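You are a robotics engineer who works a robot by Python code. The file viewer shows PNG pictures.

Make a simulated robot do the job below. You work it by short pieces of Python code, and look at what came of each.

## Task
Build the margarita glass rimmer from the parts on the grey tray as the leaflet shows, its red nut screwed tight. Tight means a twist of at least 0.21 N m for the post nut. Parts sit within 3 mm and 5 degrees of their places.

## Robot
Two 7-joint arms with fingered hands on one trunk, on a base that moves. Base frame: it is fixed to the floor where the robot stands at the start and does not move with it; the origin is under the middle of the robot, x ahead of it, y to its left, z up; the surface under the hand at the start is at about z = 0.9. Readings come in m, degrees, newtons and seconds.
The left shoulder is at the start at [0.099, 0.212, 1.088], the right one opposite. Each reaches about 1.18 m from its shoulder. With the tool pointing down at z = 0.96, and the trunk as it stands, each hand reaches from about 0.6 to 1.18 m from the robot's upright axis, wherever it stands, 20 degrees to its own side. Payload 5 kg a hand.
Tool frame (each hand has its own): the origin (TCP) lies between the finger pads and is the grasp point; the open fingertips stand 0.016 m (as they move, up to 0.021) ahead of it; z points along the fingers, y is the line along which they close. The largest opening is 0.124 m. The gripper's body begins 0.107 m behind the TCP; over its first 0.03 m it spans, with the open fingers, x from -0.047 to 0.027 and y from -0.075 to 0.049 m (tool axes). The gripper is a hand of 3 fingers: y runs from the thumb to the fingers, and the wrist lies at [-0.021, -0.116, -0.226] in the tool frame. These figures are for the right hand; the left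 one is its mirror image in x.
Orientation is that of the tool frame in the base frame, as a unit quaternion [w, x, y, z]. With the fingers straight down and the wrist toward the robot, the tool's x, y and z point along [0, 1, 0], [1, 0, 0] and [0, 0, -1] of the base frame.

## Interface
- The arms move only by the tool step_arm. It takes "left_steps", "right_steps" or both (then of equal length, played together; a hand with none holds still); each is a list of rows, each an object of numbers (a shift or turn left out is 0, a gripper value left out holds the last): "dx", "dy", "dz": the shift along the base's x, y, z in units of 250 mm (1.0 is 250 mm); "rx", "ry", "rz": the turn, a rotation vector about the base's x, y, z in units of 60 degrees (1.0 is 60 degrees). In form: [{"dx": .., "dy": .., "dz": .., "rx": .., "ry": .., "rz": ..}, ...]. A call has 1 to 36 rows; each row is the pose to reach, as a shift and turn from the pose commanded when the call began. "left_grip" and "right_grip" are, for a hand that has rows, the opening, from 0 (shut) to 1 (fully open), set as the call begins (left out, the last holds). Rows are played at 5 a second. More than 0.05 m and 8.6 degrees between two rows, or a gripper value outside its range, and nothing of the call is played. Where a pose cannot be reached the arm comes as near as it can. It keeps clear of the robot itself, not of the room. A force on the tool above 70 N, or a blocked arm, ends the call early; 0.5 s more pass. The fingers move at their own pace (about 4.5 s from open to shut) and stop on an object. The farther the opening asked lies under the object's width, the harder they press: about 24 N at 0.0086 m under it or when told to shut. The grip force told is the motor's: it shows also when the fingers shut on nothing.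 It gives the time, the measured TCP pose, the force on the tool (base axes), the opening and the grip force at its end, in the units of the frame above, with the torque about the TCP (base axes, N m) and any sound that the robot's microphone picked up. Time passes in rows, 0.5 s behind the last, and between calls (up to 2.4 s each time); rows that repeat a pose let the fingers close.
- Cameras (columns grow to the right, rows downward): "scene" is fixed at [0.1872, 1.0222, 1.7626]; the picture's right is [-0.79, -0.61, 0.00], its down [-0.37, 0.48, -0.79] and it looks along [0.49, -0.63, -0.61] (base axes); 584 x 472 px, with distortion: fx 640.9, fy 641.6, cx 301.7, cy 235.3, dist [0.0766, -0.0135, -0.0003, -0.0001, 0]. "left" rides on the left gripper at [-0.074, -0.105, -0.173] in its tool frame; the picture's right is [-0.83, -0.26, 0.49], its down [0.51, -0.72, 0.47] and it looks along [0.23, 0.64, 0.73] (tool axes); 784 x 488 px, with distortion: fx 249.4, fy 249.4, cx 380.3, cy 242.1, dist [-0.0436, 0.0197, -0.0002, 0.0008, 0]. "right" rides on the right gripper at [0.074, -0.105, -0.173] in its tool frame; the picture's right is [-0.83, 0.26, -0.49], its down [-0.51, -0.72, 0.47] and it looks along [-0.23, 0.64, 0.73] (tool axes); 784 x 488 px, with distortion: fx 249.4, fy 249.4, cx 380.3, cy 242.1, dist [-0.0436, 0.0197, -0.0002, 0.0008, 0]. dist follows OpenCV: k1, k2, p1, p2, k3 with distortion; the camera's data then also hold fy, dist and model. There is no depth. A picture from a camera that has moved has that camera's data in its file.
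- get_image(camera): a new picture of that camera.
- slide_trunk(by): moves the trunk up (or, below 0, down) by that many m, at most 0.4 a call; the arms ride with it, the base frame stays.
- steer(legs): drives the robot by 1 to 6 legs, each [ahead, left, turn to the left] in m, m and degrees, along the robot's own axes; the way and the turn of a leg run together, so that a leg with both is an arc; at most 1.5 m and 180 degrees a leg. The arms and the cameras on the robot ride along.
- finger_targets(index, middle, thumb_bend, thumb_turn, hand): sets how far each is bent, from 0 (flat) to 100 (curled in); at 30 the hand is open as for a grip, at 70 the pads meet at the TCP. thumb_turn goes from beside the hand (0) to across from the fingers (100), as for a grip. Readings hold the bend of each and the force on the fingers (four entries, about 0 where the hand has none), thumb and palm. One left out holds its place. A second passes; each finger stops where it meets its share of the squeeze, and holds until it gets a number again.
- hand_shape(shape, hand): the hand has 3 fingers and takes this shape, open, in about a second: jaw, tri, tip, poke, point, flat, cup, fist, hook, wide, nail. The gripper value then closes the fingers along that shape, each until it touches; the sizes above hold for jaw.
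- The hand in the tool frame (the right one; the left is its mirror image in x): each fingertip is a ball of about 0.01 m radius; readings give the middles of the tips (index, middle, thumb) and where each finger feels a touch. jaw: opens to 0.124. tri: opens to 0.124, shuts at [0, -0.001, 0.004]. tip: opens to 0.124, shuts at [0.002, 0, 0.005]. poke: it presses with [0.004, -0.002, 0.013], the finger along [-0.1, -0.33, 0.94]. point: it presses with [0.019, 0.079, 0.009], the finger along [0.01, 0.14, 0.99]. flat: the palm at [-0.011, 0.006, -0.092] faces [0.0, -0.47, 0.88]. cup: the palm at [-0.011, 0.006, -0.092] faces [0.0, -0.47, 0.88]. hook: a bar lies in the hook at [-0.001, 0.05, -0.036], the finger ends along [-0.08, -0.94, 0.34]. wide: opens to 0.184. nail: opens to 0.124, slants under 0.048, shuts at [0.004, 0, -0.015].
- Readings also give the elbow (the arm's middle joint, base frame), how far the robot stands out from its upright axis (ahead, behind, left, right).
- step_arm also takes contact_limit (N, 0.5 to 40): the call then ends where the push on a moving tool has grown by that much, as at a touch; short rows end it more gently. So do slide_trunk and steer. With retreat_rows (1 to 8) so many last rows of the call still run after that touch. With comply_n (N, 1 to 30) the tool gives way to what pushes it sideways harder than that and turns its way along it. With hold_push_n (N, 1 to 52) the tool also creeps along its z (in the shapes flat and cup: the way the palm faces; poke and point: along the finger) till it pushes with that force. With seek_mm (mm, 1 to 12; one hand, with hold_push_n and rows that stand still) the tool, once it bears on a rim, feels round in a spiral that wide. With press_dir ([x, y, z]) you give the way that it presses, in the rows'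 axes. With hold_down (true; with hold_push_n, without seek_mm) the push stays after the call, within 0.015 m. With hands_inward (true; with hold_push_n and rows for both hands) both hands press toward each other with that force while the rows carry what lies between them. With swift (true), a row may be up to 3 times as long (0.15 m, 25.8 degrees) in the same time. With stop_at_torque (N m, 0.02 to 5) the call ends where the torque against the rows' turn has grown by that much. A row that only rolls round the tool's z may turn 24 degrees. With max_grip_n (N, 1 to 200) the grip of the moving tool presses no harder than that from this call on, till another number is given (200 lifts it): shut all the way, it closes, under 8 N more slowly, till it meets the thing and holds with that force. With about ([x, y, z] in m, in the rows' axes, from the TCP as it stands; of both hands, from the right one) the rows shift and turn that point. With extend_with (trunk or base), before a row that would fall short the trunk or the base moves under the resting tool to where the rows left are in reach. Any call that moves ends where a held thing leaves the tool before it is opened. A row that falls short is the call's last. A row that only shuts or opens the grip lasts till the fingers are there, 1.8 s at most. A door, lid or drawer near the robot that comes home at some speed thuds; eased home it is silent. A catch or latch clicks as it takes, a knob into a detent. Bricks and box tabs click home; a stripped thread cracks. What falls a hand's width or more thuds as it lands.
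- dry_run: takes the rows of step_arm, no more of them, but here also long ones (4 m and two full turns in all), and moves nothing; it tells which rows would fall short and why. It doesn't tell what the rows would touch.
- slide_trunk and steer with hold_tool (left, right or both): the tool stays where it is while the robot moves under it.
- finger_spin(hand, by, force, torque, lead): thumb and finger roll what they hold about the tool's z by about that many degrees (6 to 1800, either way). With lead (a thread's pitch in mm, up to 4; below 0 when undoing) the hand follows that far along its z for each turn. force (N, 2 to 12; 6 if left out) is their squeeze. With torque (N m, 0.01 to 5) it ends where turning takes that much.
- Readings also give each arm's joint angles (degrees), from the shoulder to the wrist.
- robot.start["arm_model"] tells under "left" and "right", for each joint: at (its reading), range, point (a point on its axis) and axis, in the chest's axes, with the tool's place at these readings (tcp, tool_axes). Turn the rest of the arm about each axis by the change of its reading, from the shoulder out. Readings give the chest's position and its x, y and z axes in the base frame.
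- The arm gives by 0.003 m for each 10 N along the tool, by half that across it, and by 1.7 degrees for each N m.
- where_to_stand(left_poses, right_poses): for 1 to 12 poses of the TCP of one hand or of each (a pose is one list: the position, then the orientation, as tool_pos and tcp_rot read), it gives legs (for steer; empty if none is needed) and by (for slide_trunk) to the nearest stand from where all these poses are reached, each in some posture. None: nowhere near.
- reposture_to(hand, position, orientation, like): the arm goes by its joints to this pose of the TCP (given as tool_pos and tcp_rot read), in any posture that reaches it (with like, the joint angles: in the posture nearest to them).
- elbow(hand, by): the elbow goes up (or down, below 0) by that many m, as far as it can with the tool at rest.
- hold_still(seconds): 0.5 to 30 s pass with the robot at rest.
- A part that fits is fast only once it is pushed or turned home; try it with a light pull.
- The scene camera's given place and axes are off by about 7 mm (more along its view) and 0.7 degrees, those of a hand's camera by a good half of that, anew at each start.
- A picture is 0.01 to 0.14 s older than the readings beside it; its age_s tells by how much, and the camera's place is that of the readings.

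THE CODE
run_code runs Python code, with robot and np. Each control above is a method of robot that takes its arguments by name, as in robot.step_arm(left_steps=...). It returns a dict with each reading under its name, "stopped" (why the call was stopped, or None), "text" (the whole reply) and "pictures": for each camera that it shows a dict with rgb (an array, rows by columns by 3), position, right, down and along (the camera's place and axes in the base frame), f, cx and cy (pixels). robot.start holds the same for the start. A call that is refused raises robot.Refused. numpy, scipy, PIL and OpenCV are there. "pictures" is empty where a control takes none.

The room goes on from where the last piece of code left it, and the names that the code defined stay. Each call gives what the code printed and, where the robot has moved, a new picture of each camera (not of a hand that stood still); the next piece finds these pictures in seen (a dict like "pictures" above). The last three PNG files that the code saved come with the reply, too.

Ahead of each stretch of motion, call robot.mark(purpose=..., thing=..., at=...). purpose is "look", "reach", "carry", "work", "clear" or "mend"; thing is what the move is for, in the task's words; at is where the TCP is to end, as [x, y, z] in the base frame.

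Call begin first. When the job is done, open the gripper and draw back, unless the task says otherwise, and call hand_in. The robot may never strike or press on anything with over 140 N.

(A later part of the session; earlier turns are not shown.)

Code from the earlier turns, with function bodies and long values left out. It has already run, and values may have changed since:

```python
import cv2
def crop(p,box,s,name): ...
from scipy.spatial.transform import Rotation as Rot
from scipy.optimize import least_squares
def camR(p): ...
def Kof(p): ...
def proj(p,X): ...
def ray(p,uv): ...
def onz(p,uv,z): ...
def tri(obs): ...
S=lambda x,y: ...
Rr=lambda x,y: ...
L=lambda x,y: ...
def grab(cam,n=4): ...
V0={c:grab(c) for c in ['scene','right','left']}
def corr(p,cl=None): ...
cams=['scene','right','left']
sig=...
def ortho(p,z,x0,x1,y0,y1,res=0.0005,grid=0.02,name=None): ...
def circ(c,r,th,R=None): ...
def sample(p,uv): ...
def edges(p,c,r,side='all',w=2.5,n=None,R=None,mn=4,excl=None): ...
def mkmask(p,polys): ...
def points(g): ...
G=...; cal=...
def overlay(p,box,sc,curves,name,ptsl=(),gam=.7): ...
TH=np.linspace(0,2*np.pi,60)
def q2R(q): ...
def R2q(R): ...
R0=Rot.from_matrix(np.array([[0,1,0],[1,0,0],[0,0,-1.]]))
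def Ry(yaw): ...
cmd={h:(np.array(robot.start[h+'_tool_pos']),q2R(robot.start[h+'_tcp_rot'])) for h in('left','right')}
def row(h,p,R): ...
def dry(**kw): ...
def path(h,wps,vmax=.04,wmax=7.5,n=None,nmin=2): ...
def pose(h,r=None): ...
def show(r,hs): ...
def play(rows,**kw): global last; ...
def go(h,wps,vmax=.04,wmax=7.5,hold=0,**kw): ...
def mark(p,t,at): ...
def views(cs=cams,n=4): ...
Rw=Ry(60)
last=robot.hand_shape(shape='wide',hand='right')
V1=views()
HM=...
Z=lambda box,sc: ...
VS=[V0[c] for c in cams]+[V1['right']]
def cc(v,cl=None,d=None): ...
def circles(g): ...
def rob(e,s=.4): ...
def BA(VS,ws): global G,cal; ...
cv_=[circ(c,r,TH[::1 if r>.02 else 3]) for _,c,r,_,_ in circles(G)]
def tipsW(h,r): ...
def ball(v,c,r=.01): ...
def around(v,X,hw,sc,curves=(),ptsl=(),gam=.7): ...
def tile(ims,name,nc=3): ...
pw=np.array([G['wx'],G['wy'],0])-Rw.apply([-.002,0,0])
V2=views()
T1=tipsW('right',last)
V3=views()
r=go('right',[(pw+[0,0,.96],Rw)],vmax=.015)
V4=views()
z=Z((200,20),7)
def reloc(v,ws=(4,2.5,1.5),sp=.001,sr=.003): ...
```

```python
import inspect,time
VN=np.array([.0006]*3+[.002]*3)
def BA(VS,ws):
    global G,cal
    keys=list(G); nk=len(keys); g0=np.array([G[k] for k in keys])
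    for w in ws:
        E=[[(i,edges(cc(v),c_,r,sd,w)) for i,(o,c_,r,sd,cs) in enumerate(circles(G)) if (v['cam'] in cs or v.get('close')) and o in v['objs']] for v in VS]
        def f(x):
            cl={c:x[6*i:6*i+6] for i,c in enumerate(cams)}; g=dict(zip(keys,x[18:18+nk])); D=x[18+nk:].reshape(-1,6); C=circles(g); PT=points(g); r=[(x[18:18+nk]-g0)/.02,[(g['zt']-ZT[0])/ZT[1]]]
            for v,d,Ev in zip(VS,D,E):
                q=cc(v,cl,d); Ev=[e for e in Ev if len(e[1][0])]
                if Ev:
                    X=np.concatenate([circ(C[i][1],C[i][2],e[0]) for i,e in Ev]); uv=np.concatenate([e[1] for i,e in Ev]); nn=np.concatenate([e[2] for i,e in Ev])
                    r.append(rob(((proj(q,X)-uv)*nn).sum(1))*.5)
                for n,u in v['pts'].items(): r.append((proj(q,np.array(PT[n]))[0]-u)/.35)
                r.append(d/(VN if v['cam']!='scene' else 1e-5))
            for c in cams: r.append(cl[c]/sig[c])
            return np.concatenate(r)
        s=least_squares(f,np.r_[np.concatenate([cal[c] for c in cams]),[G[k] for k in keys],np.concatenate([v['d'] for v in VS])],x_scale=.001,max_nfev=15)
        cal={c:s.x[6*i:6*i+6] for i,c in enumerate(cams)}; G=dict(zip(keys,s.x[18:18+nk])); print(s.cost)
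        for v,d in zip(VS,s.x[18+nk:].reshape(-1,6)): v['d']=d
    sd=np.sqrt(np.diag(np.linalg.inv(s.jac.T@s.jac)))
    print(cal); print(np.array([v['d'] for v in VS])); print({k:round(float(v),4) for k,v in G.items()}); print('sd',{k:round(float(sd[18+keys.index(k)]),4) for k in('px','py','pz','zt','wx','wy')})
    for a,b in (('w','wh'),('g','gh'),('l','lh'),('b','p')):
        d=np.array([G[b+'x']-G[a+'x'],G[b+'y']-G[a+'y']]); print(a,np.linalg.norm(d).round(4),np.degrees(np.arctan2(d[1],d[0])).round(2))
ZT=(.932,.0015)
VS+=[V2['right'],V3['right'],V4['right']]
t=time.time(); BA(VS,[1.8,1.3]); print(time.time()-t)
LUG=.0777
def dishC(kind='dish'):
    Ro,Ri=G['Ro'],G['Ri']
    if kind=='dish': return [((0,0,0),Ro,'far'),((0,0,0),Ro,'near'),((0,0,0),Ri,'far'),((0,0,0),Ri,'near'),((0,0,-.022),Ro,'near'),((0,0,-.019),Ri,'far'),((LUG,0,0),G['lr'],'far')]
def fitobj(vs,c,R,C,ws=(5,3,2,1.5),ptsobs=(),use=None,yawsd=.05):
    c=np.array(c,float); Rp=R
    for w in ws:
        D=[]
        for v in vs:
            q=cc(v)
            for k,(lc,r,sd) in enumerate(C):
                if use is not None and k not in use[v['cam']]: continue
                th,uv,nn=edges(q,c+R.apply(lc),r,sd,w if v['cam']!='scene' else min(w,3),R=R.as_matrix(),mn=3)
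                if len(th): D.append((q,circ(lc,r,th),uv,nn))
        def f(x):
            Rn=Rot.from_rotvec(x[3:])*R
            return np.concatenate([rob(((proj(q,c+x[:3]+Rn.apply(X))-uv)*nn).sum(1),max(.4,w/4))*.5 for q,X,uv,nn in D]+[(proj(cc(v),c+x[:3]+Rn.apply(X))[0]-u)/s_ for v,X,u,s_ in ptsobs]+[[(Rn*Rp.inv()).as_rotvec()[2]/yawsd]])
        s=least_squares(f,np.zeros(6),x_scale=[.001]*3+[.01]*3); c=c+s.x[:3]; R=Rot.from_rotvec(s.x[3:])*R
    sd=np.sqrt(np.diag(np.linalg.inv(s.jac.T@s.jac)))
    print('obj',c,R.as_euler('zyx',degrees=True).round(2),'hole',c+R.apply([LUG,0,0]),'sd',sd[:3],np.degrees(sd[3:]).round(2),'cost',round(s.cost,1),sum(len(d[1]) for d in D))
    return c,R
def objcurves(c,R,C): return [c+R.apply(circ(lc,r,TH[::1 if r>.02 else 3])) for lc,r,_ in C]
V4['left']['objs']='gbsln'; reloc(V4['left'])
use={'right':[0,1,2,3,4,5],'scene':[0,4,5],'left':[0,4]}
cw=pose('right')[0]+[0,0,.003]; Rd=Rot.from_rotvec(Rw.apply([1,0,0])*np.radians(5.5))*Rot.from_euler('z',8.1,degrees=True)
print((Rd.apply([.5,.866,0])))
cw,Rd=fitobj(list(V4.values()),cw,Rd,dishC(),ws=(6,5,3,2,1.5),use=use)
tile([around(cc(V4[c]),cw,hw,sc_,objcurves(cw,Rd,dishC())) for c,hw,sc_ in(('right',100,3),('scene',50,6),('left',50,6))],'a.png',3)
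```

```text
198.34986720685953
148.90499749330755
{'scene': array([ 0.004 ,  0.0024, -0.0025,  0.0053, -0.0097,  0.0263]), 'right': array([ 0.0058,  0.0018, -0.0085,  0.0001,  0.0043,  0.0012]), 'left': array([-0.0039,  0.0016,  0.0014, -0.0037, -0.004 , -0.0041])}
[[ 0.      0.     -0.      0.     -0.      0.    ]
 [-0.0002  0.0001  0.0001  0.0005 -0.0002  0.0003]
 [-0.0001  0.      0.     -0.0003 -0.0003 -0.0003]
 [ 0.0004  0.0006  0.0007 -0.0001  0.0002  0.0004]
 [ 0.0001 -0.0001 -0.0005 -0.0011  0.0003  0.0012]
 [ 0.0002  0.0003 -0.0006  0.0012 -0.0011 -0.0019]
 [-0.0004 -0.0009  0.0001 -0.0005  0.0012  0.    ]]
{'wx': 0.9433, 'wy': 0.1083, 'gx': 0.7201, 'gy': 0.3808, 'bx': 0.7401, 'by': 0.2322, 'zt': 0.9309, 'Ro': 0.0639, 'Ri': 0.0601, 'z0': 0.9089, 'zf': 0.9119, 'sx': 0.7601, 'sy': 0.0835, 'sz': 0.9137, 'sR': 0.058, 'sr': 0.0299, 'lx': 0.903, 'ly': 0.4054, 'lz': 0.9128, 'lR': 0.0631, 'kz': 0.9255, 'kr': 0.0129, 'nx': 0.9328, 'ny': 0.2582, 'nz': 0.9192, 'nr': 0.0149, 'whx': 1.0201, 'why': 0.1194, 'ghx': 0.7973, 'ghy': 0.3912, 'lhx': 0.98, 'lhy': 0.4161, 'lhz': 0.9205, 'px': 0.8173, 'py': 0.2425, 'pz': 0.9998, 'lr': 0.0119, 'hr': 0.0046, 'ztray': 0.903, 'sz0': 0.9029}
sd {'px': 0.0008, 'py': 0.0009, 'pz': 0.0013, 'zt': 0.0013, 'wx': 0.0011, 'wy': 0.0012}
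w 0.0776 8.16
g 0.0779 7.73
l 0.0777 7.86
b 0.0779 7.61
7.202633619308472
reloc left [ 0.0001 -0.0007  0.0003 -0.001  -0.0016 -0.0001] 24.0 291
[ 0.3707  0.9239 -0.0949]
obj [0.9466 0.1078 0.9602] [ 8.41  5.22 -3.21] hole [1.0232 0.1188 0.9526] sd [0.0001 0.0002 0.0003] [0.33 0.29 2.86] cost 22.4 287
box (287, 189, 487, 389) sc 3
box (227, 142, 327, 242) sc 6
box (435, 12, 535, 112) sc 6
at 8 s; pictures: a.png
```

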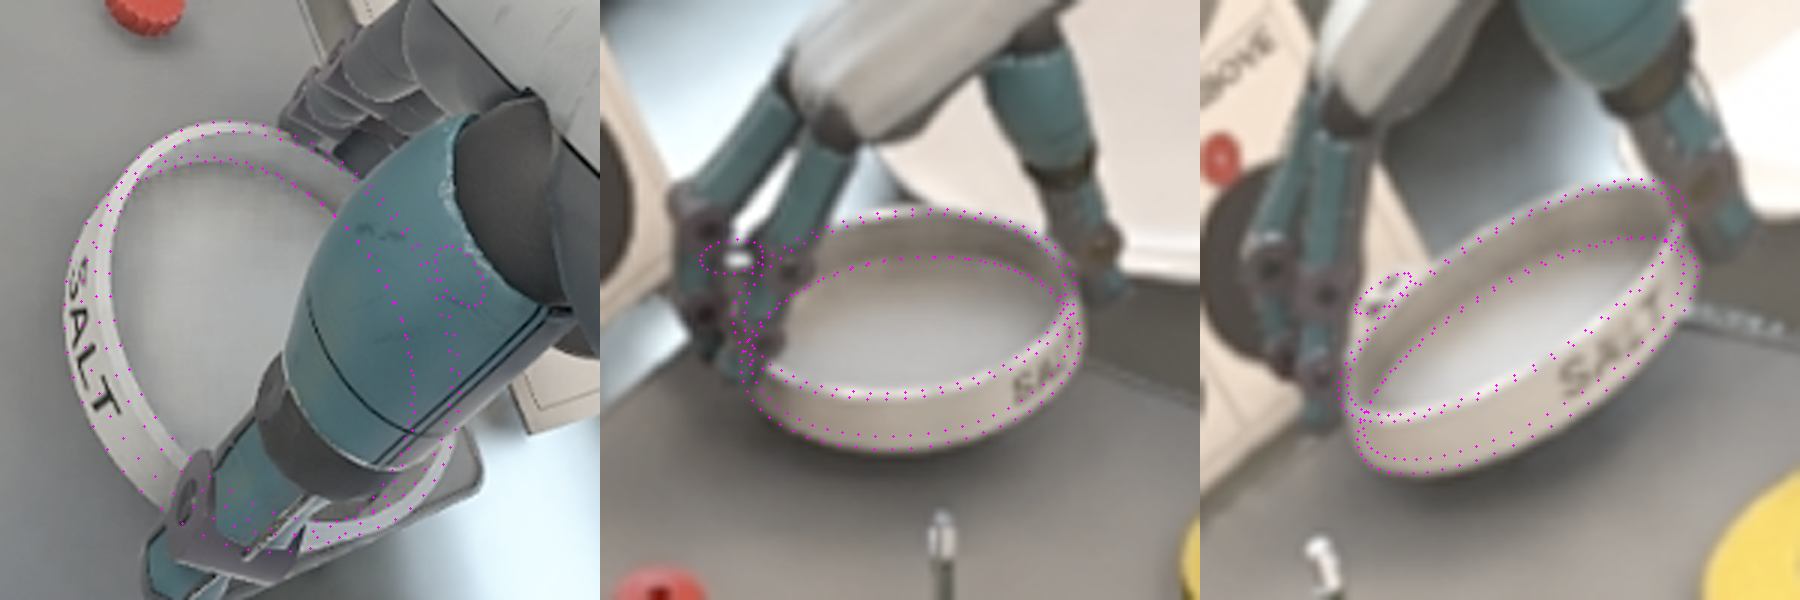

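```python
from scipy.optimize import minimize
from scipy.ndimage import gaussian_filter
def gradim(v,s=.8):
    k='g%g'%s
    if k not in v:
        I=np.sqrt(v['flt']*255); v[k]=np.concatenate([gaussian_filter(I,(s,s,0),order=(0,1,0)),gaussian_filter(I,(s,s,0),order=(1,0,0))],2).astype(np.float32)
    return v[k]
def coarse(vs,c,R,C,use,n=14,sp=.003,sr=.05):
    Q=[cc(v) for v in vs]; th=np.linspace(0,2*np.pi,72,endpoint=False); D=[]
    for v,q in zip(vs,Q):
        A=[];B=[]
        for k in use[v['cam']]:
            lc,r,sd=C[k]; t_=th[::1 if r>.02 else 3]; X=circ(lc,r,t_); W=c+R.apply(X); d=q['position']-W; d[:,2]=0; d/=np.linalg.norm(d,axis=1)[:,None]; dd=(R.apply(X-np.array(lc))/r*d).sum(1)
            m={'all':dd>-2,'near':dd>0.1,'far':dd<0}[sd]; uv=proj(q,W); H,W_=v['rgb'].shape[:2]
            m&=(uv[:,0]>4)&(uv[:,0]<W_-5)&(uv[:,1]>4)&(uv[:,1]<H-5)
            if v.get('mask') is not None: m&=v['mask'][np.clip(uv[:,1].astype(int),0,H-1),np.clip(uv[:,0].astype(int),0,W_-1)]==0
            A.append(X[m]);B.append(circ(lc,r,t_+1e-3)[m])
        D.append((v,q,np.concatenate(A),np.concatenate(B)))
    def sc(x,s):
        Rn=Rot.from_rotvec([x[3]*.015,x[4]*.015,0])*R; cn=c+x[:3]*.001; tot=0
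        for v,q,A,B in D:
            u=proj(q,cn+Rn.apply(A)); t=proj(q,cn+Rn.apply(B))-u; t/=np.linalg.norm(t,axis=1)[:,None]; g=gradim(v,s); u=u.astype(np.float32)[None]
            gx=cv2.remap(g[...,:3].copy() if 0 else v.setdefault('gx%g'%s,np.ascontiguousarray(g[...,:3])) if 'gx%g'%s not in v else v['gx%g'%s],u,None,cv2.INTER_LINEAR)[0]
            gy=cv2.remap(v.setdefault('gy%g'%s,np.ascontiguousarray(g[...,3:])) if 'gy%g'%s not in v else v['gy%g'%s],u,None,cv2.INTER_LINEAR)[0]
            e=np.linalg.norm(gx*t[:,1:]-gy*t[:,:1],axis=1); tot+=(e/(e+15)).sum()
        return -tot
    rng=np.random.default_rng(0); res=[]
    for i in range(n):
        x0=rng.normal(size=5)*np.array([sp/.001]*3+[sr/.015]*2)*(i>0)
        s=minimize(sc,x0,args=(.9,),method='Nelder-Mead',options=dict(initial_simplex=x0+np.r_[np.zeros((1,5)),np.eye(5)*2],xatol=.05,fatol=.02,maxfev=400)); res.append((s.fun,s.x))
    res.sort(key=lambda a:a[0]); print([round(a[0],1) for a in res[:6]]); x=res[0][1]
    return c+x[:3]*.001,Rot.from_rotvec([x[3]*.015,x[4]*.015,0])*R
mkmask(V4['scene'],[[(236,165),(262,150),(262,185),(255,208),(236,208)],[(303,165),(320,165),(320,196),(308,196)]])
use={'right':[0,1,2,3,4,5],'scene':[0,1,3,4],'left':[0,3,4]}
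cw,Rd=coarse(list(V4.values()),cw,Rd,dishC(),use)
cw,Rd=fitobj(list(V4.values()),cw,Rd,dishC(),ws=(1.5,1.2),use=use)
tile([around(cc(V4[c]),cw,hw,sc_,objcurves(cw,Rd,dishC())) for c,hw,sc_ in(('right',100,3),('scene',50,6),('left',50,6))],'a.png',3)
p,R=pose('right'); print(R.inv().apply(cw-p), R.inv().apply(Rd.apply([0,0,1])))
print(Rd.inv().apply(p+R.apply(np.array(last['right_touch']))-cw))
```

```text
[np.float64(-174.0), np.float64(-174.0), np.float64(-173.9), np.float64(-173.9), np.float64(-173.9), np.float64(-173.9)]
obj [0.9469 0.1082 0.9593] [ 8.43  5.35 -2.87] hole [1.0234 0.1192 0.9515] sd [0.0001 0.0002 0.0003] [0.34 0.28 2.86] cost 18.8 289
box (286, 189, 486, 389) sc 3
box (227, 142, 327, 242) sc 6
box (435, 12, 535, 112) sc 6
[-0.0057  0.0044  0.0011] [-0.053   0.0914 -0.9944]
[[ 0.0272  0.0548  0.0044]
 [ 0.0465  0.0414  0.0036]
 [-0.047  -0.0463  0.0043]]
at 8 s; pictures: a.png
```

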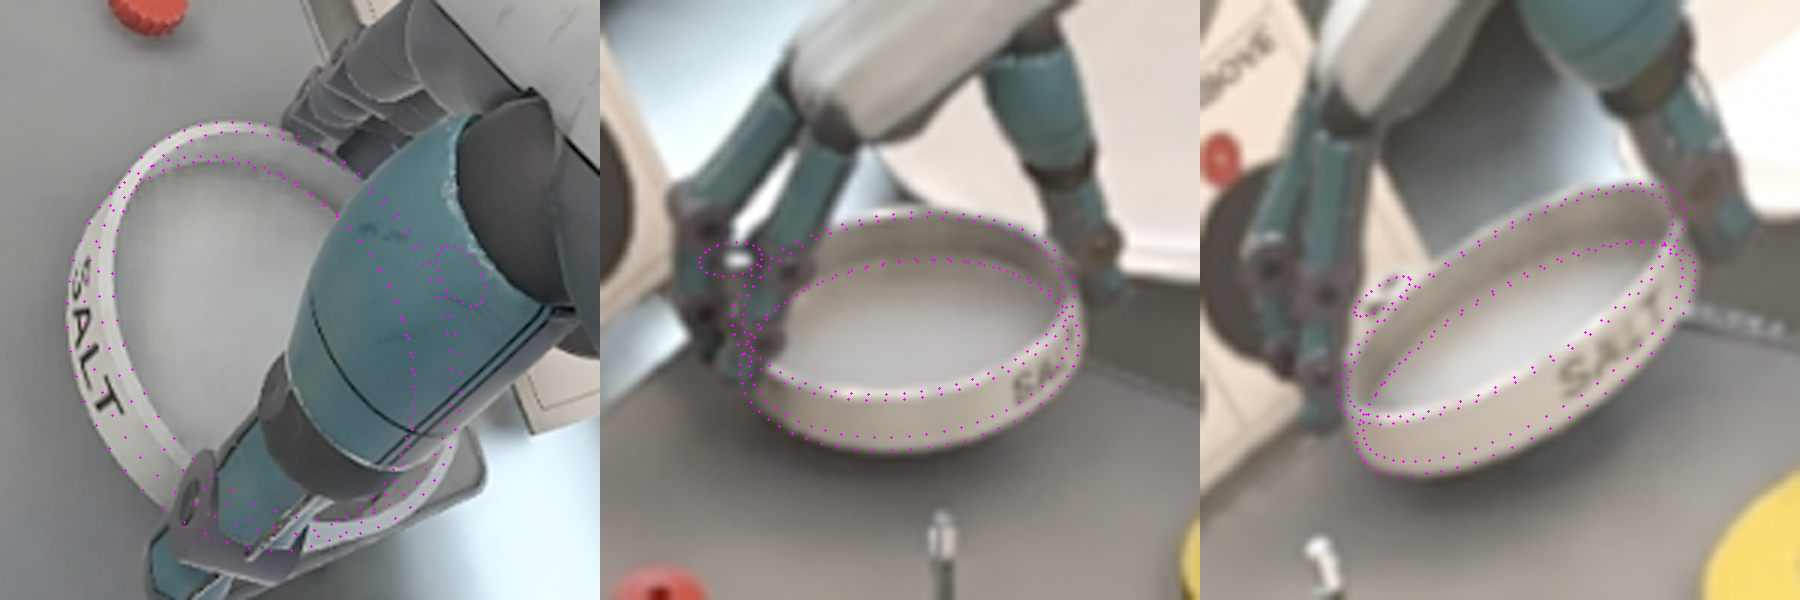

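```python
V5=views(); mkmask(V5['right'],HM['right'])
def unwrap(v,c,R,r=None,a0=130,a1=230):
    r=r or G['Ro']; A,Zz=np.meshgrid(np.radians(np.arange(a0,a1,.1)),np.arange(.003,-.026,-.0001))
    uv=proj(cc(v),c+R.apply(np.c_[r*np.cos(A.ravel()),r*np.sin(A.ravel()),Zz.ravel()])).reshape(*A.shape,2).astype(np.float32)
    return cv2.remap(v['rgb'],uv[...,0],uv[...,1],cv2.INTER_CUBIC)
def shift(a,b):
    a=a.mean(2).astype(np.float32); b=b.mean(2).astype(np.float32); m=cv2.matchTemplate(b,a[60:220,200:800],cv2.TM_CCOEFF_NORMED); _,mx,_,l=cv2.minMaxLoc(m); return (l[0]-200)*.1,(l[1]-60)*.1,mx
V5['right']['objs']='gbsln'; reloc(V5['right']); V5['left']['d']=V4['left']['d']; V5['scene']['mask']=V4['scene']['mask']
cw5,Rd5=fitobj(list(V5.values()),cw,Rd,dishC(),ws=(2,1.5,1.2),use=use)
Rz=lambda a:Rot.from_euler('z',a,degrees=True)
u0=unwrap(V2['right'],np.array([G['wx'],G['wy'],G['zt']]),Rz(8.16)); u1=unwrap(V5['right'],cw5,Rd5); u2=unwrap(V0['right'],np.array([G['wx'],G['wy'],G['zt']]),Rz(8.16))
print(shift(u0,u1),shift(u0,u2),shift(unwrap(V0['left'],np.array([G['wx'],G['wy'],G['zt']]),Rz(8.16)),unwrap(V5['left'],cw5,Rd5)))
tile([u0,u1,u2],'b.png',1)
print(np.abs(V5['right']['flt']-V4['right']['flt'])[220:380,300:400].mean(),V5['right']['position'],V4['right']['position'])
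```

```text
reloc right [-0.0004 -0.001   0.0001 -0.0005  0.0012  0.0001] 26.7 800
obj [0.9469 0.1081 0.9594] [ 8.45  5.36 -2.9 ] hole [1.0234 0.1192 0.9516] sd [0.0001 0.0002 0.0003] [0.34 0.28 2.86] cost 19.4 288
(-2.4000000000000004, -0.30000000000000004, 0.914086103439331) (0.1, -0.5, 0.7558292150497437) (-1.8, -1.6, 0.7477036714553833)
0.4936041666666667 [0.8238 0.0539 1.1318] [0.8238 0.0539 1.1318]
at 8 s; pictures: b.png
```

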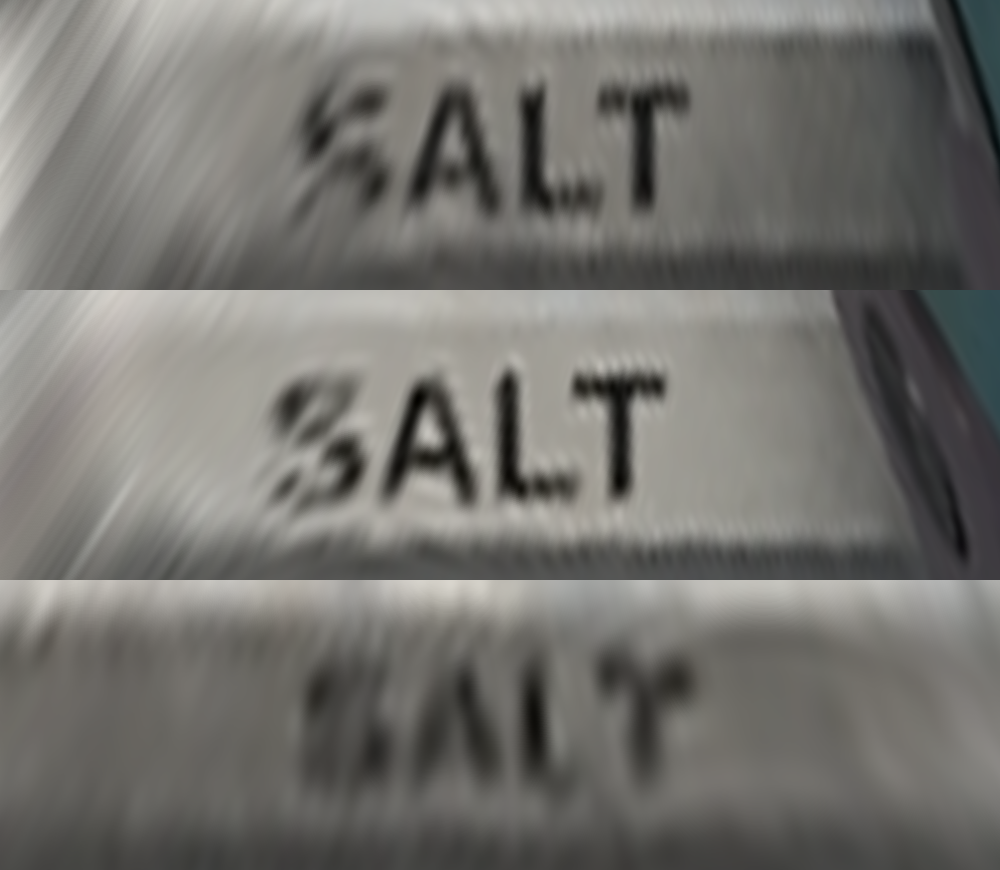

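```python
Rd=Rd5*Rz(-2.3); cw=cw5
def inhand(h,c,R): p,Rh=cmd[h]; return Rh.inv().apply(c-p),Rh.inv()*R
def handfor(ih,c,R): Rh=R*ih[1].inv(); return np.array(c)-Rh.apply(ih[0]),Rh
ih=inhand('right',cw,Rd)
def baseyaw(): return np.degrees(np.arctan2(G['py']-G['by'],G['px']-G['bx']))
def goal(z): R=Rz(baseyaw()); return np.array([G['px'],G['py'],z])-R.apply([LUG,0,0]),R
hp,hR=handfor(ih,*goal(1.029)); print(hp,(hR*R0.inv()).as_euler('zyx',degrees=True))
p0=cmd['right'][0]
wr=[(p0*.85+hp*.15+[0,0,.065],hR),(np.r_[(p0*.55+hp*.45)[:2],1.056],hR),(np.r_[(p0*.08+hp*.92)[:2],1.05],hR),(hp,hR)]
wl=[(np.array([.62,.41,1.04]),Ry(-20))]
a=path('right',wr,vmax=.025); b=path('left',wl,n=len(a))
r=dry(right=a,left=b)
if 'every row is in reach' in r['text']:
    mark('carry','white SALT dish',handfor(ih,*goal(.953))[0])
    r=play({'right':a,'left':b})
    V6=views(); mkmask(V6['right'],HM['right']); mkmask(V6['left'],HM['left'])
    c_,R_=goal(1.029)
    tile([around(cc(V6[c]),c_+[.03,0,-.02],hw,sc_,[],[(G['px'],G['py'],z) for z in (1.029,G['pz'],G['zt'])]) for c,hw,sc_ in(('right',120,3),('scene',45,8),('left',72,5))],'a.png',2)
```

```text
[0.7338 0.2331 1.029 ] [61.7372 -5.2808  3.0496]
every row is in reach
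left fingertips at the last pose, as now bent (base frame): [[0.684, 0.378, 1.036], [0.692, 0.401, 1.035], [0.553, 0.435, 1.038]]
right fingertips at the last pose, as now bent (base frame): [[0.76, 0.301, 1.031], [0.782, 0.29, 1.031], [0.7, 0.17, 1.02]]
t 11.2 stopped: None {'right_touch': [[0.0061, 0.0647, 0.0035], [-0.0154, 0.0653, 0.0045], [0.0013, -0.0602, -0.0099]], "left joints allow a turn about the tool's z of": [180.0, -170.0], "right joints allow a turn about the tool's z of": [180.0, -160.0]}
  right [0.7354 0.2327 1.0282] rot [61.62 -5.24  2.93] F [-0.4, 0.4, -0.9] T [0.04, 0.0, 0.04] gap 0.1174 grip 15.2
    ff [5.2, 8.5, 0.0, 0.0, 14.3, 0.1] tips [[0.0088, 0.0717, 0.0044], [-0.0165, 0.0714, 0.006], [0.0001, -0.0706, 0.0021]] bend [30.0, 30.0, 35.0, 97.0] elbow [0.5721, -0.2642, 1.0244] q [116.4, 9.7, -58.3, 94.2, 66.8, -80.5, 14.0]
  left [0.6207 0.4105 1.0402] rot [-20.04  -0.19   0.13] F [-0.9, 0.3, -0.3] T [-0.03, 0.0, -0.05] gap 0.1238 grip 0.0
    ff [0.1, 0.0, 0.0, 0.1, 0.0, 0.0] tips [[-0.0088, 0.0712, 0.0046], [0.0159, 0.0711, 0.0044], [-0.0002, -0.0725, 0.0019]] bend [30.0, 30.0, 30.0, 97.0] elbow [0.1482, 0.6844, 1.1516] q [19.5, 96.6, 36.4, 119.9, 96.0, -67.9, 15.4]
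box (278, 178, 518, 418) sc 3
box (261, 186, 351, 276) sc 8
box (351, 61, 495, 205) sc 5
at 11 s; pictures: scene, right, left, a.png
```

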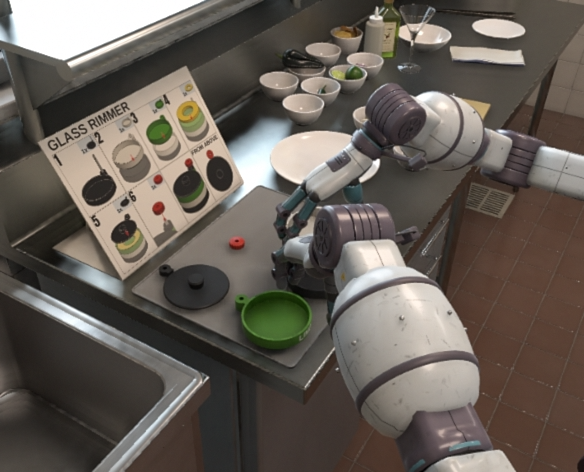

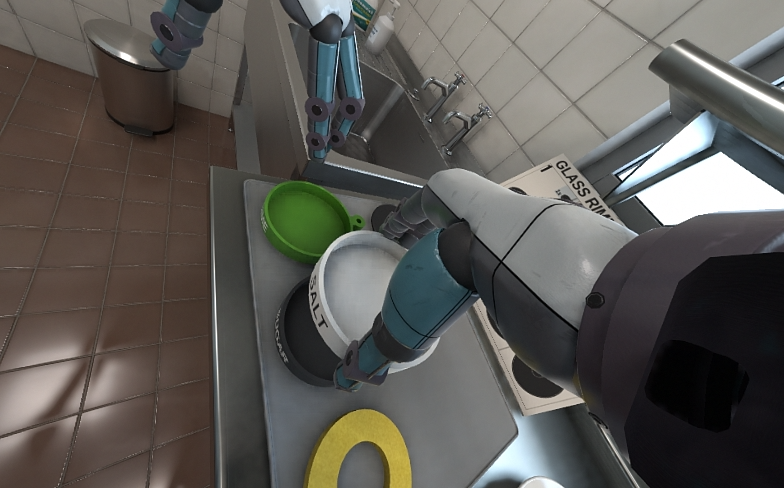

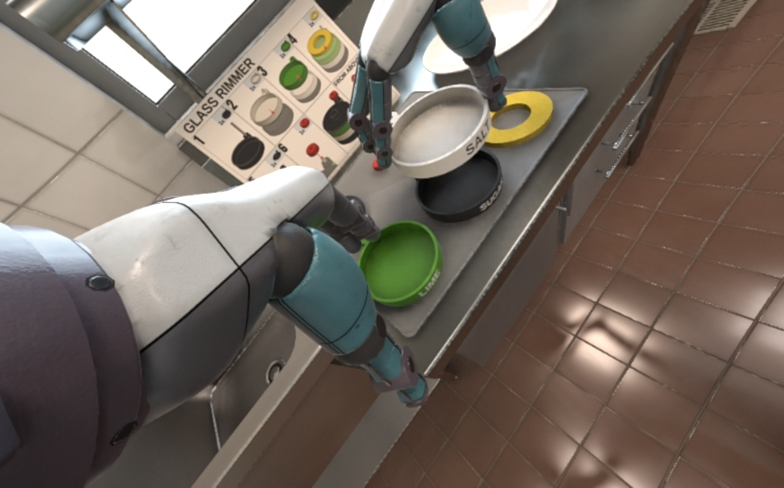

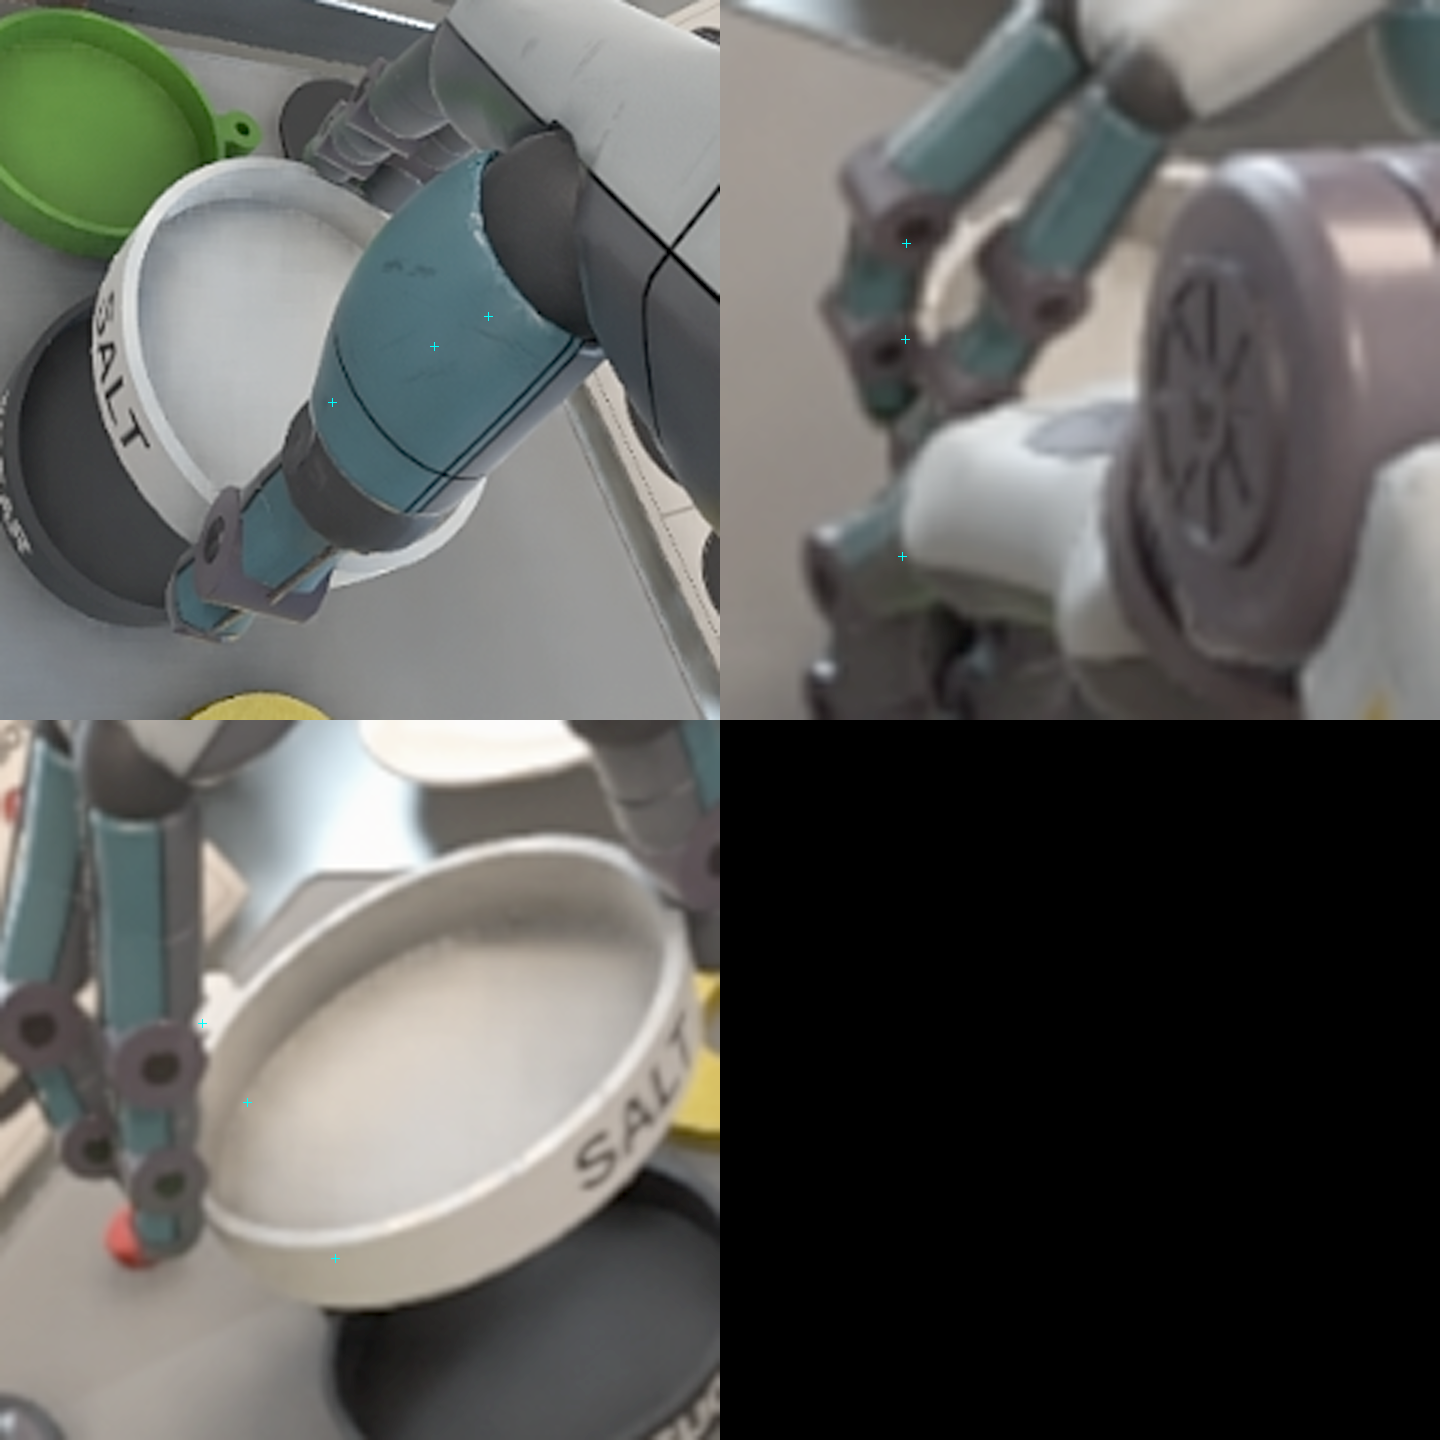

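```python
def hull(v,X,grow=4):
    u=proj(cc(v),X); u=np.concatenate([u+np.array(d)*grow for d in((1,1),(1,-1),(-1,1),(-1,-1))]); return cv2.convexHull(u.astype(np.int32))[:,0]
def dishhull(v,c,R): return hull(v,np.concatenate(objcurves(c,R,dishC())))
RF=[[(345,0),(400,0),(393,140),(390,175),(345,150)],[(430,0),(490,0),(510,85),(508,115),(488,112),(470,85)]]
mkmask(V6['right'],HM['right']+[dishhull(V6['right'],c_,R_)]); V6['right'].update(objs='gbs',pts={})
mkmask(V6['left'],HM['left']+RF+[dishhull(V6['left'],c_,R_)]); V6['left'].update(objs='gbs',pts={})
reloc(V6['right']); reloc(V6['left'])
VS+=[dict(V6['right']),dict(V6['left'])]
BA(VS,[1.8,1.3]); V6['right']['d']=VS[-2]['d']; V6['left']['d']=VS[-1]['d']
mkmask(V6['right'],HM['right']); mkmask(V6['left'],HM['left']+RF)
use={'right':[0,1,2,3,4,5],'scene':[0,1,3,4],'left':[0,1,2,3,4]}
vs=[V6['right'],V6['left']]
cw,Rd=coarse(vs,c_,R_,dishC(),use,n=6)
cw,Rd=fitobj(vs,cw,Rd,dishC(),ws=(1.5,1.2),use=use)
def yaw0(a,b): return np.degrees(np.arctan2(G[b+'y']-G[a+'y'],G[b+'x']-G[a+'x']))
u0=unwrap(V2['right'],np.array([G['wx'],G['wy'],G['zt']]),Rz(yaw0('w','wh'))); us=[unwrap(v,cw,Rd) for v in vs]
print([shift(u0,u) for u in us]); tile([u0]+us,'b.png',1)
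cv_=[circ(c,r,TH[::1 if r>.02 else 3]) for o,c,r,_,_ in circles(G) if o!='w']
tile([around(cc(v),cw,hw,sc_,objcurves(cw,Rd,dishC())) for v,hw,sc_ in((vs[0],90,4),(vs[1],60,6))],'a.png',2)
```

```text
reloc right [ 0.0001 -0.0006  0.0006 -0.0007 -0.0027 -0.0002] 14.2 291
reloc left [ 0.      0.0002 -0.0004 -0.0006 -0.0022 -0.0007] 11.6 183
229.67897359336706
166.4586559479899
{'scene': array([ 0.0059,  0.0025, -0.003 ,  0.0052, -0.0081,  0.028 ]), 'right': array([ 0.0063,  0.0017, -0.0081, -0.0014,  0.0051,  0.0031]), 'left': array([-0.0032,  0.0015,  0.0007, -0.0028, -0.004 , -0.0025])}
[[ 0.      0.     -0.      0.     -0.      0.    ]
 [-0.0002  0.0001  0.0001  0.0004  0.0003  0.0003]
 [-0.0001  0.      0.0001 -0.      0.0005 -0.0001]
 [ 0.0004  0.0006  0.0007 -0.      0.0005  0.0005]
 [ 0.      0.     -0.0005 -0.001   0.0006  0.0013]
 [ 0.0002  0.0004 -0.0007  0.0013 -0.0009 -0.0017]
 [-0.0004 -0.0009  0.     -0.0004  0.0014  0.0002]
 [ 0.0001 -0.0002  0.0002 -0.0004 -0.0015 -0.0004]
 [ 0.      0.     -0.0001 -0.0002 -0.0008 -0.0001]]
{'wx': 0.9438, 'wy': 0.1087, 'gx': 0.7198, 'gy': 0.3807, 'bx': 0.7402, 'by': 0.2321, 'zt': 0.9308, 'Ro': 0.064, 'Ri': 0.0601, 'z0': 0.9089, 'zf': 0.9118, 'sx': 0.7606, 'sy': 0.0834, 'sz': 0.9137, 'sR': 0.058, 'sr': 0.0299, 'lx': 0.9027, 'ly': 0.4059, 'lz': 0.9128, 'lR': 0.0631, 'kz': 0.9255, 'kr': 0.0129, 'nx': 0.9329, 'ny': 0.2587, 'nz': 0.9192, 'nr': 0.0149, 'whx': 1.0206, 'why': 0.1199, 'ghx': 0.797, 'ghy': 0.3914, 'lhx': 0.9797, 'lhy': 0.4167, 'lhz': 0.9205, 'px': 0.8174, 'py': 0.2426, 'pz': 0.9998, 'lr': 0.0119, 'hr': 0.0046, 'ztray': 0.9029, 'sz0': 0.9029}
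sd {'px': 0.0008, 'py': 0.0009, 'pz': 0.0013, 'zt': 0.0013, 'wx': 0.001, 'wy': 0.001}
w 0.0776 8.29
g 0.0779 7.9
l 0.0777 8.02
b 0.0779 7.79
[np.float64(-142.2), np.float64(-142.1), np.float64(-141.7), np.float64(-140.6), np.float64(-113.2), np.float64(-84.0)]
obj [0.7407 0.2317 1.0321] [ 7.53 -1.15 -2.15] hole [0.8177 0.242  1.0332] sd [0.0001 0.0001 0.0001] [0.14 0.19 2.86] cost 12.8 320
[(-0.30000000000000004, -0.6000000000000001, 0.9121733903884888), (0.7000000000000001, -0.5, 0.7915387153625488)]
box (298, 200, 478, 380) sc 4
box (371, 63, 491, 183) sc 6
at 11 s; pictures: b.png, a.png
```

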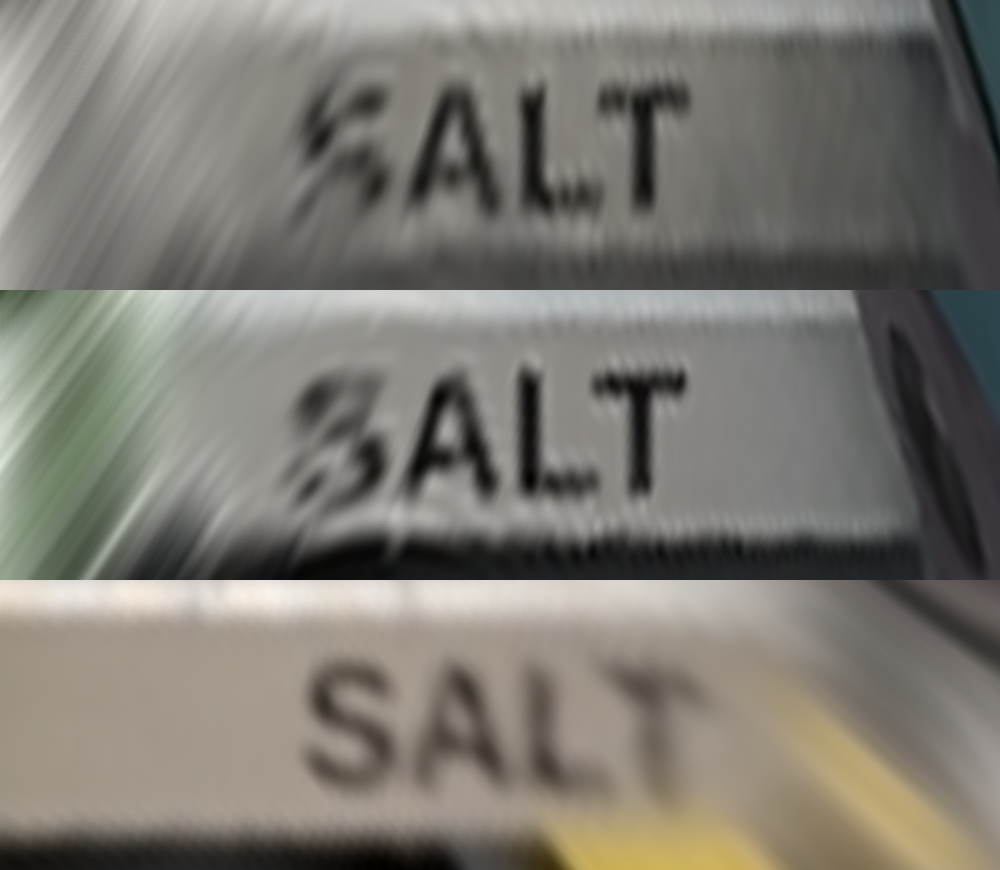

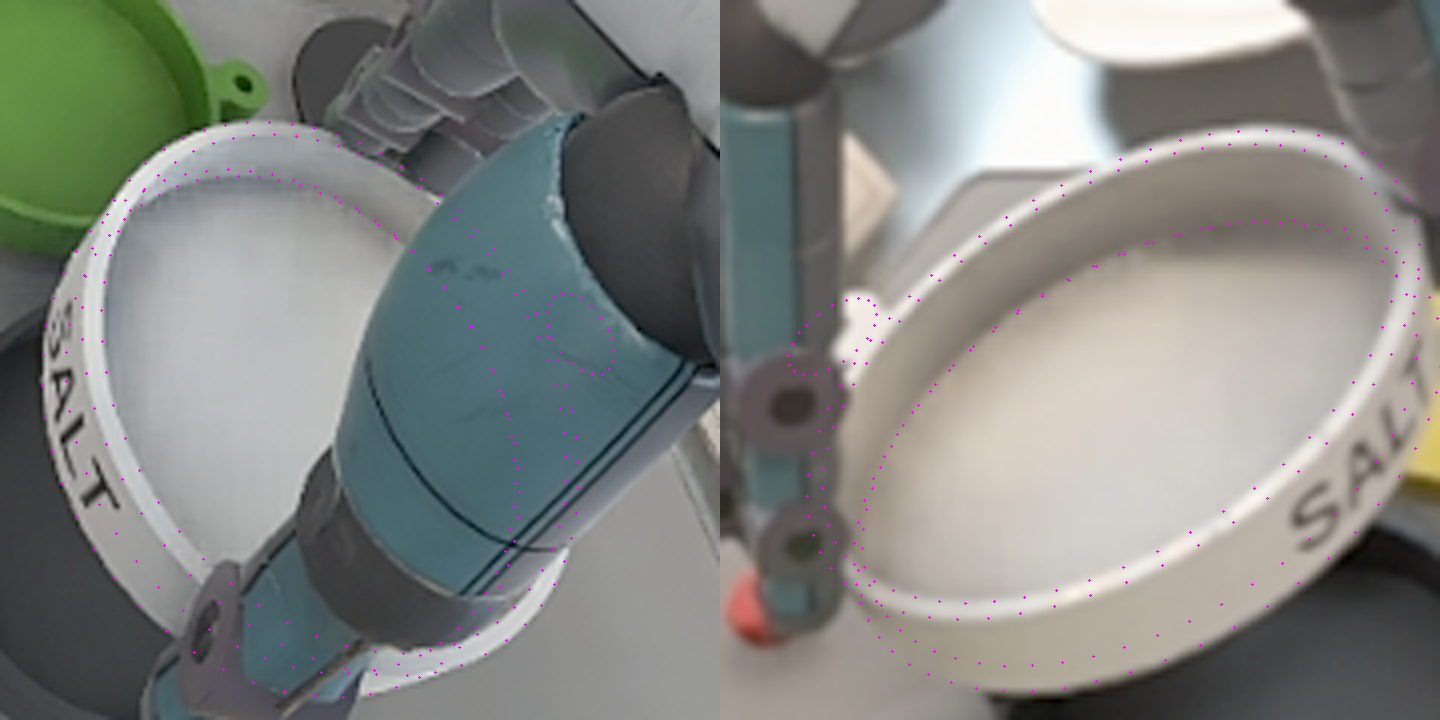

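```python
ih=inhand('right',cw,Rd)
ws=[handfor(ih,*goal(z)) for z in (1.029,1.026,1.024,1.022,1.020,1.018,1.016,1.014)]
mark('carry','white SALT dish',handfor(ih,*goal(.953))[0])
r=play({'right':ws},contact_limit=2.0)
def measure_dish(h,zexp,uref,extra,hides='gbs',camsu=('right','left'),name='a.png'):
    V=views(camsu); p,Rh=cmd[h]; c_=p+Rh.apply(ih[0]); R_=Rh*ih[1]; vs=[]
    for c in camsu:
        v=V[c]; base=HM.get(c,[])+extra(v)
        if c!='scene':
            mkmask(v,base+[dishhull(v,c_,R_)]); v.update(objs=hides,pts={}); reloc(v,(2.5,1.5),.0007,.002)
        mkmask(v,base); vs.append(v)
    c,R=coarse(vs,c_,R_,dishC(),use,n=5); c,R=fitobj(vs,c,R,dishC(),ws=(1.5,1.2),use=use)
    print('label shift',[shift(uref,unwrap(v,c,R)) for v in vs],'expected',c_,'post',G['px'],G['py'])
    tile([around(cc(v),c,hw,720//hw//2,objcurves(c,R,dishC())) for v in vs for hw in [90 if v['cam']==h else 60]],name,2)
    return V,c,R
def fingers_of(h):
    def f(v):
        if v['cam']==h: return []
        p,R=pose(h); out=[]
        for t in np.array(last[h+'_fingertips']):
            s=np.sign(t[1]); A=[t,t+[0,s*.006,-.04]]; B=[t+[0,s*.006,-.04],np.array([t[0],s*.03-.005,-.09])]
            for seg in (A,B): out.append(hull(v,np.concatenate([ball(cc(v),p+R.apply(a),.012) for a in seg]),1))
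        return out
    return f
V7,cw,Rd=measure_dish('right',1.014,u0,fingers_of('right'))
```

```text
t 13.1 stopped: None {'right_touch': [[0.0074, 0.0643, 0.0039], [-0.0164, 0.0645, 0.004], [0.0013, -0.0593, -0.0097]], "right joints allow a turn about the tool's z of": [170.0, -170.0]}
  right [0.7324 0.2338 1.0096] rot [61.89 -3.93  5.28] F [0.1, -0.4, -0.8] T [0.0, -0.01, 0.01] gap 0.1184 grip 15.1
    ff [4.7, 9.2, 0.1, 0.0, 14.1, 0.0] tips [[0.0088, 0.0717, 0.0044], [-0.0165, 0.0714, 0.006], [0.0001, -0.0706, 0.0021]] bend [30.0, 30.0, 34.0, 97.0] elbow [0.5679, -0.2662, 1.0052] q [113.8, 10.3, -57.8, 95.0, 66.6, -78.4, 14.0]
reloc right [-0.0003  0.0008 -0.0011  0.0018 -0.0001  0.0002] 13.9 263
reloc left [-0.      0.0002 -0.0002 -0.0001 -0.0007  0.0003] 10.6 181
[np.float64(-146.1), np.float64(-146.1), np.float64(-145.7), np.float64(-117.3), np.float64(-108.0)]
obj [0.7396 0.2331 1.0124] [7.83 0.   0.13] hole [0.8165 0.2437 1.0124] sd [0.0001 0.0001 0.0001] [0.14 0.16 2.86] cost 14.6 319
label shift [(-0.1, -0.5, 0.9398112893104553), (1.1, -0.4, 0.7667919993400574)] expected [0.7404 0.2321 1.014 ] post 0.8173918131220761 0.2426386792368514
box (297, 200, 477, 380) sc 4
box (376, 77, 496, 197) sc 6
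at 13 s; pictures: scene, right, a.png
```

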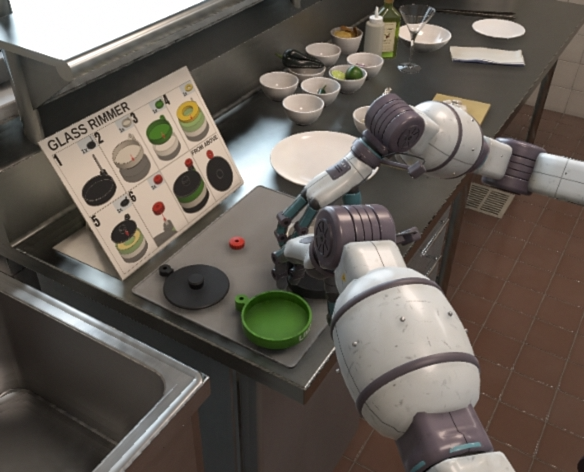

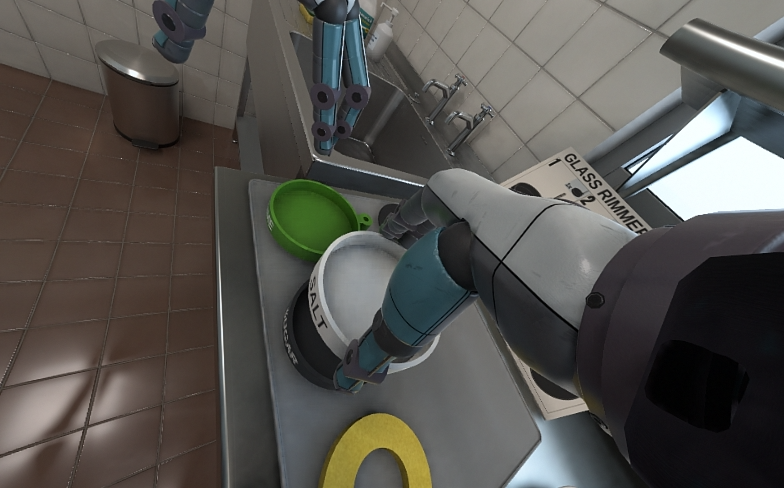

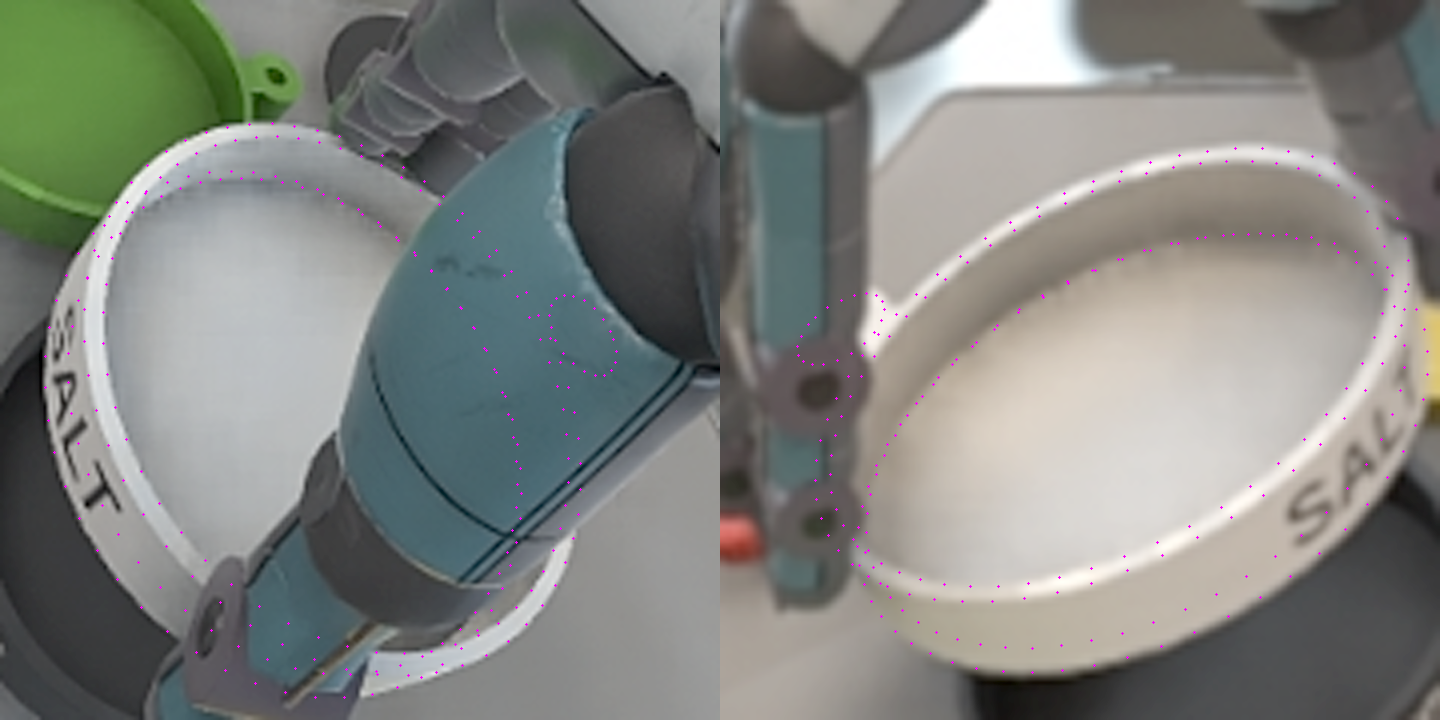

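```python
off=np.array([.0003,-.0004,0])
zs=list(np.arange(1.009,.9625,-.005))+[.961,.959,.957,.955,.9535,.952,.9505]
ws=[(p+off,R) for p,R in (handfor(ih,*goal(z)) for z in zs)]
r=play({'right':ws},contact_limit=3.5)
V8,cw,Rd=measure_dish('right',.953,u0,fingers_of('right'))
```

```text
t 17.2 stopped: stopped in row 17 (right hand): the force on the tool changed by as much as was asked; the commanded pose now lies on the row's line, as far along as the tool got {'right_touch': [[0.0077, 0.0644, 0.0025], [-0.0155, 0.0658, 0.0037], [0.0012, -0.06, -0.0098]], "right joints allow a turn about the tool's z of": [160.0, -170.0], 'stopped in row 17 (right hand)': "the force on the tool changed by as much as was asked; the commanded pose now lies on the row's line, as far along as the tool got"}
  right [0.7333 0.2342 0.9504] rot [61.88 -3.9   5.17] F [0.5, 0.1, 0.8] T [-0.06, 0.06, -0.01] gap 0.1188 grip 14.7
    ff [4.9, 9.2, 0.1, 0.1, 14.1, 0.0] tips [[0.0088, 0.0717, 0.0044], [-0.0165, 0.0714, 0.006], [0.0001, -0.0706, 0.0021]] bend [30.0, 30.0, 33.0, 97.0] elbow [0.5551, -0.2763, 0.9705] q [109.6, 11.7, -60.3, 96.5, 63.6, -75.0, 13.6]
reloc right [-0.0001  0.0002 -0.0001  0.0003 -0.0002  0.0007] 11.0 256
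reloc left [-0.      0.0001 -0.0003 -0.0002 -0.0009  0.0002] 10.9 165
[np.float64(-143.7), np.float64(-143.5), np.float64(-142.9), np.float64(-128.8), np.float64(-115.2)]
obj [0.7402 0.2329 0.9527] [7.8  0.2  0.06] hole [0.8172 0.2434 0.9524] sd [0.0001 0.0001 0.0002] [0.17 0.19 2.86] cost 10.0 301
label shift [(0.0, -0.4, 0.9381985068321228), (0.8, -0.6000000000000001, 0.7929786443710327)] expected [0.7402 0.2328 0.9532] post 0.8173918131220761 0.2426386792368514
box (297, 200, 477, 380) sc 4
box (390, 109, 510, 229) sc 6
at 17 s; pictures: scene, right, a.png
```

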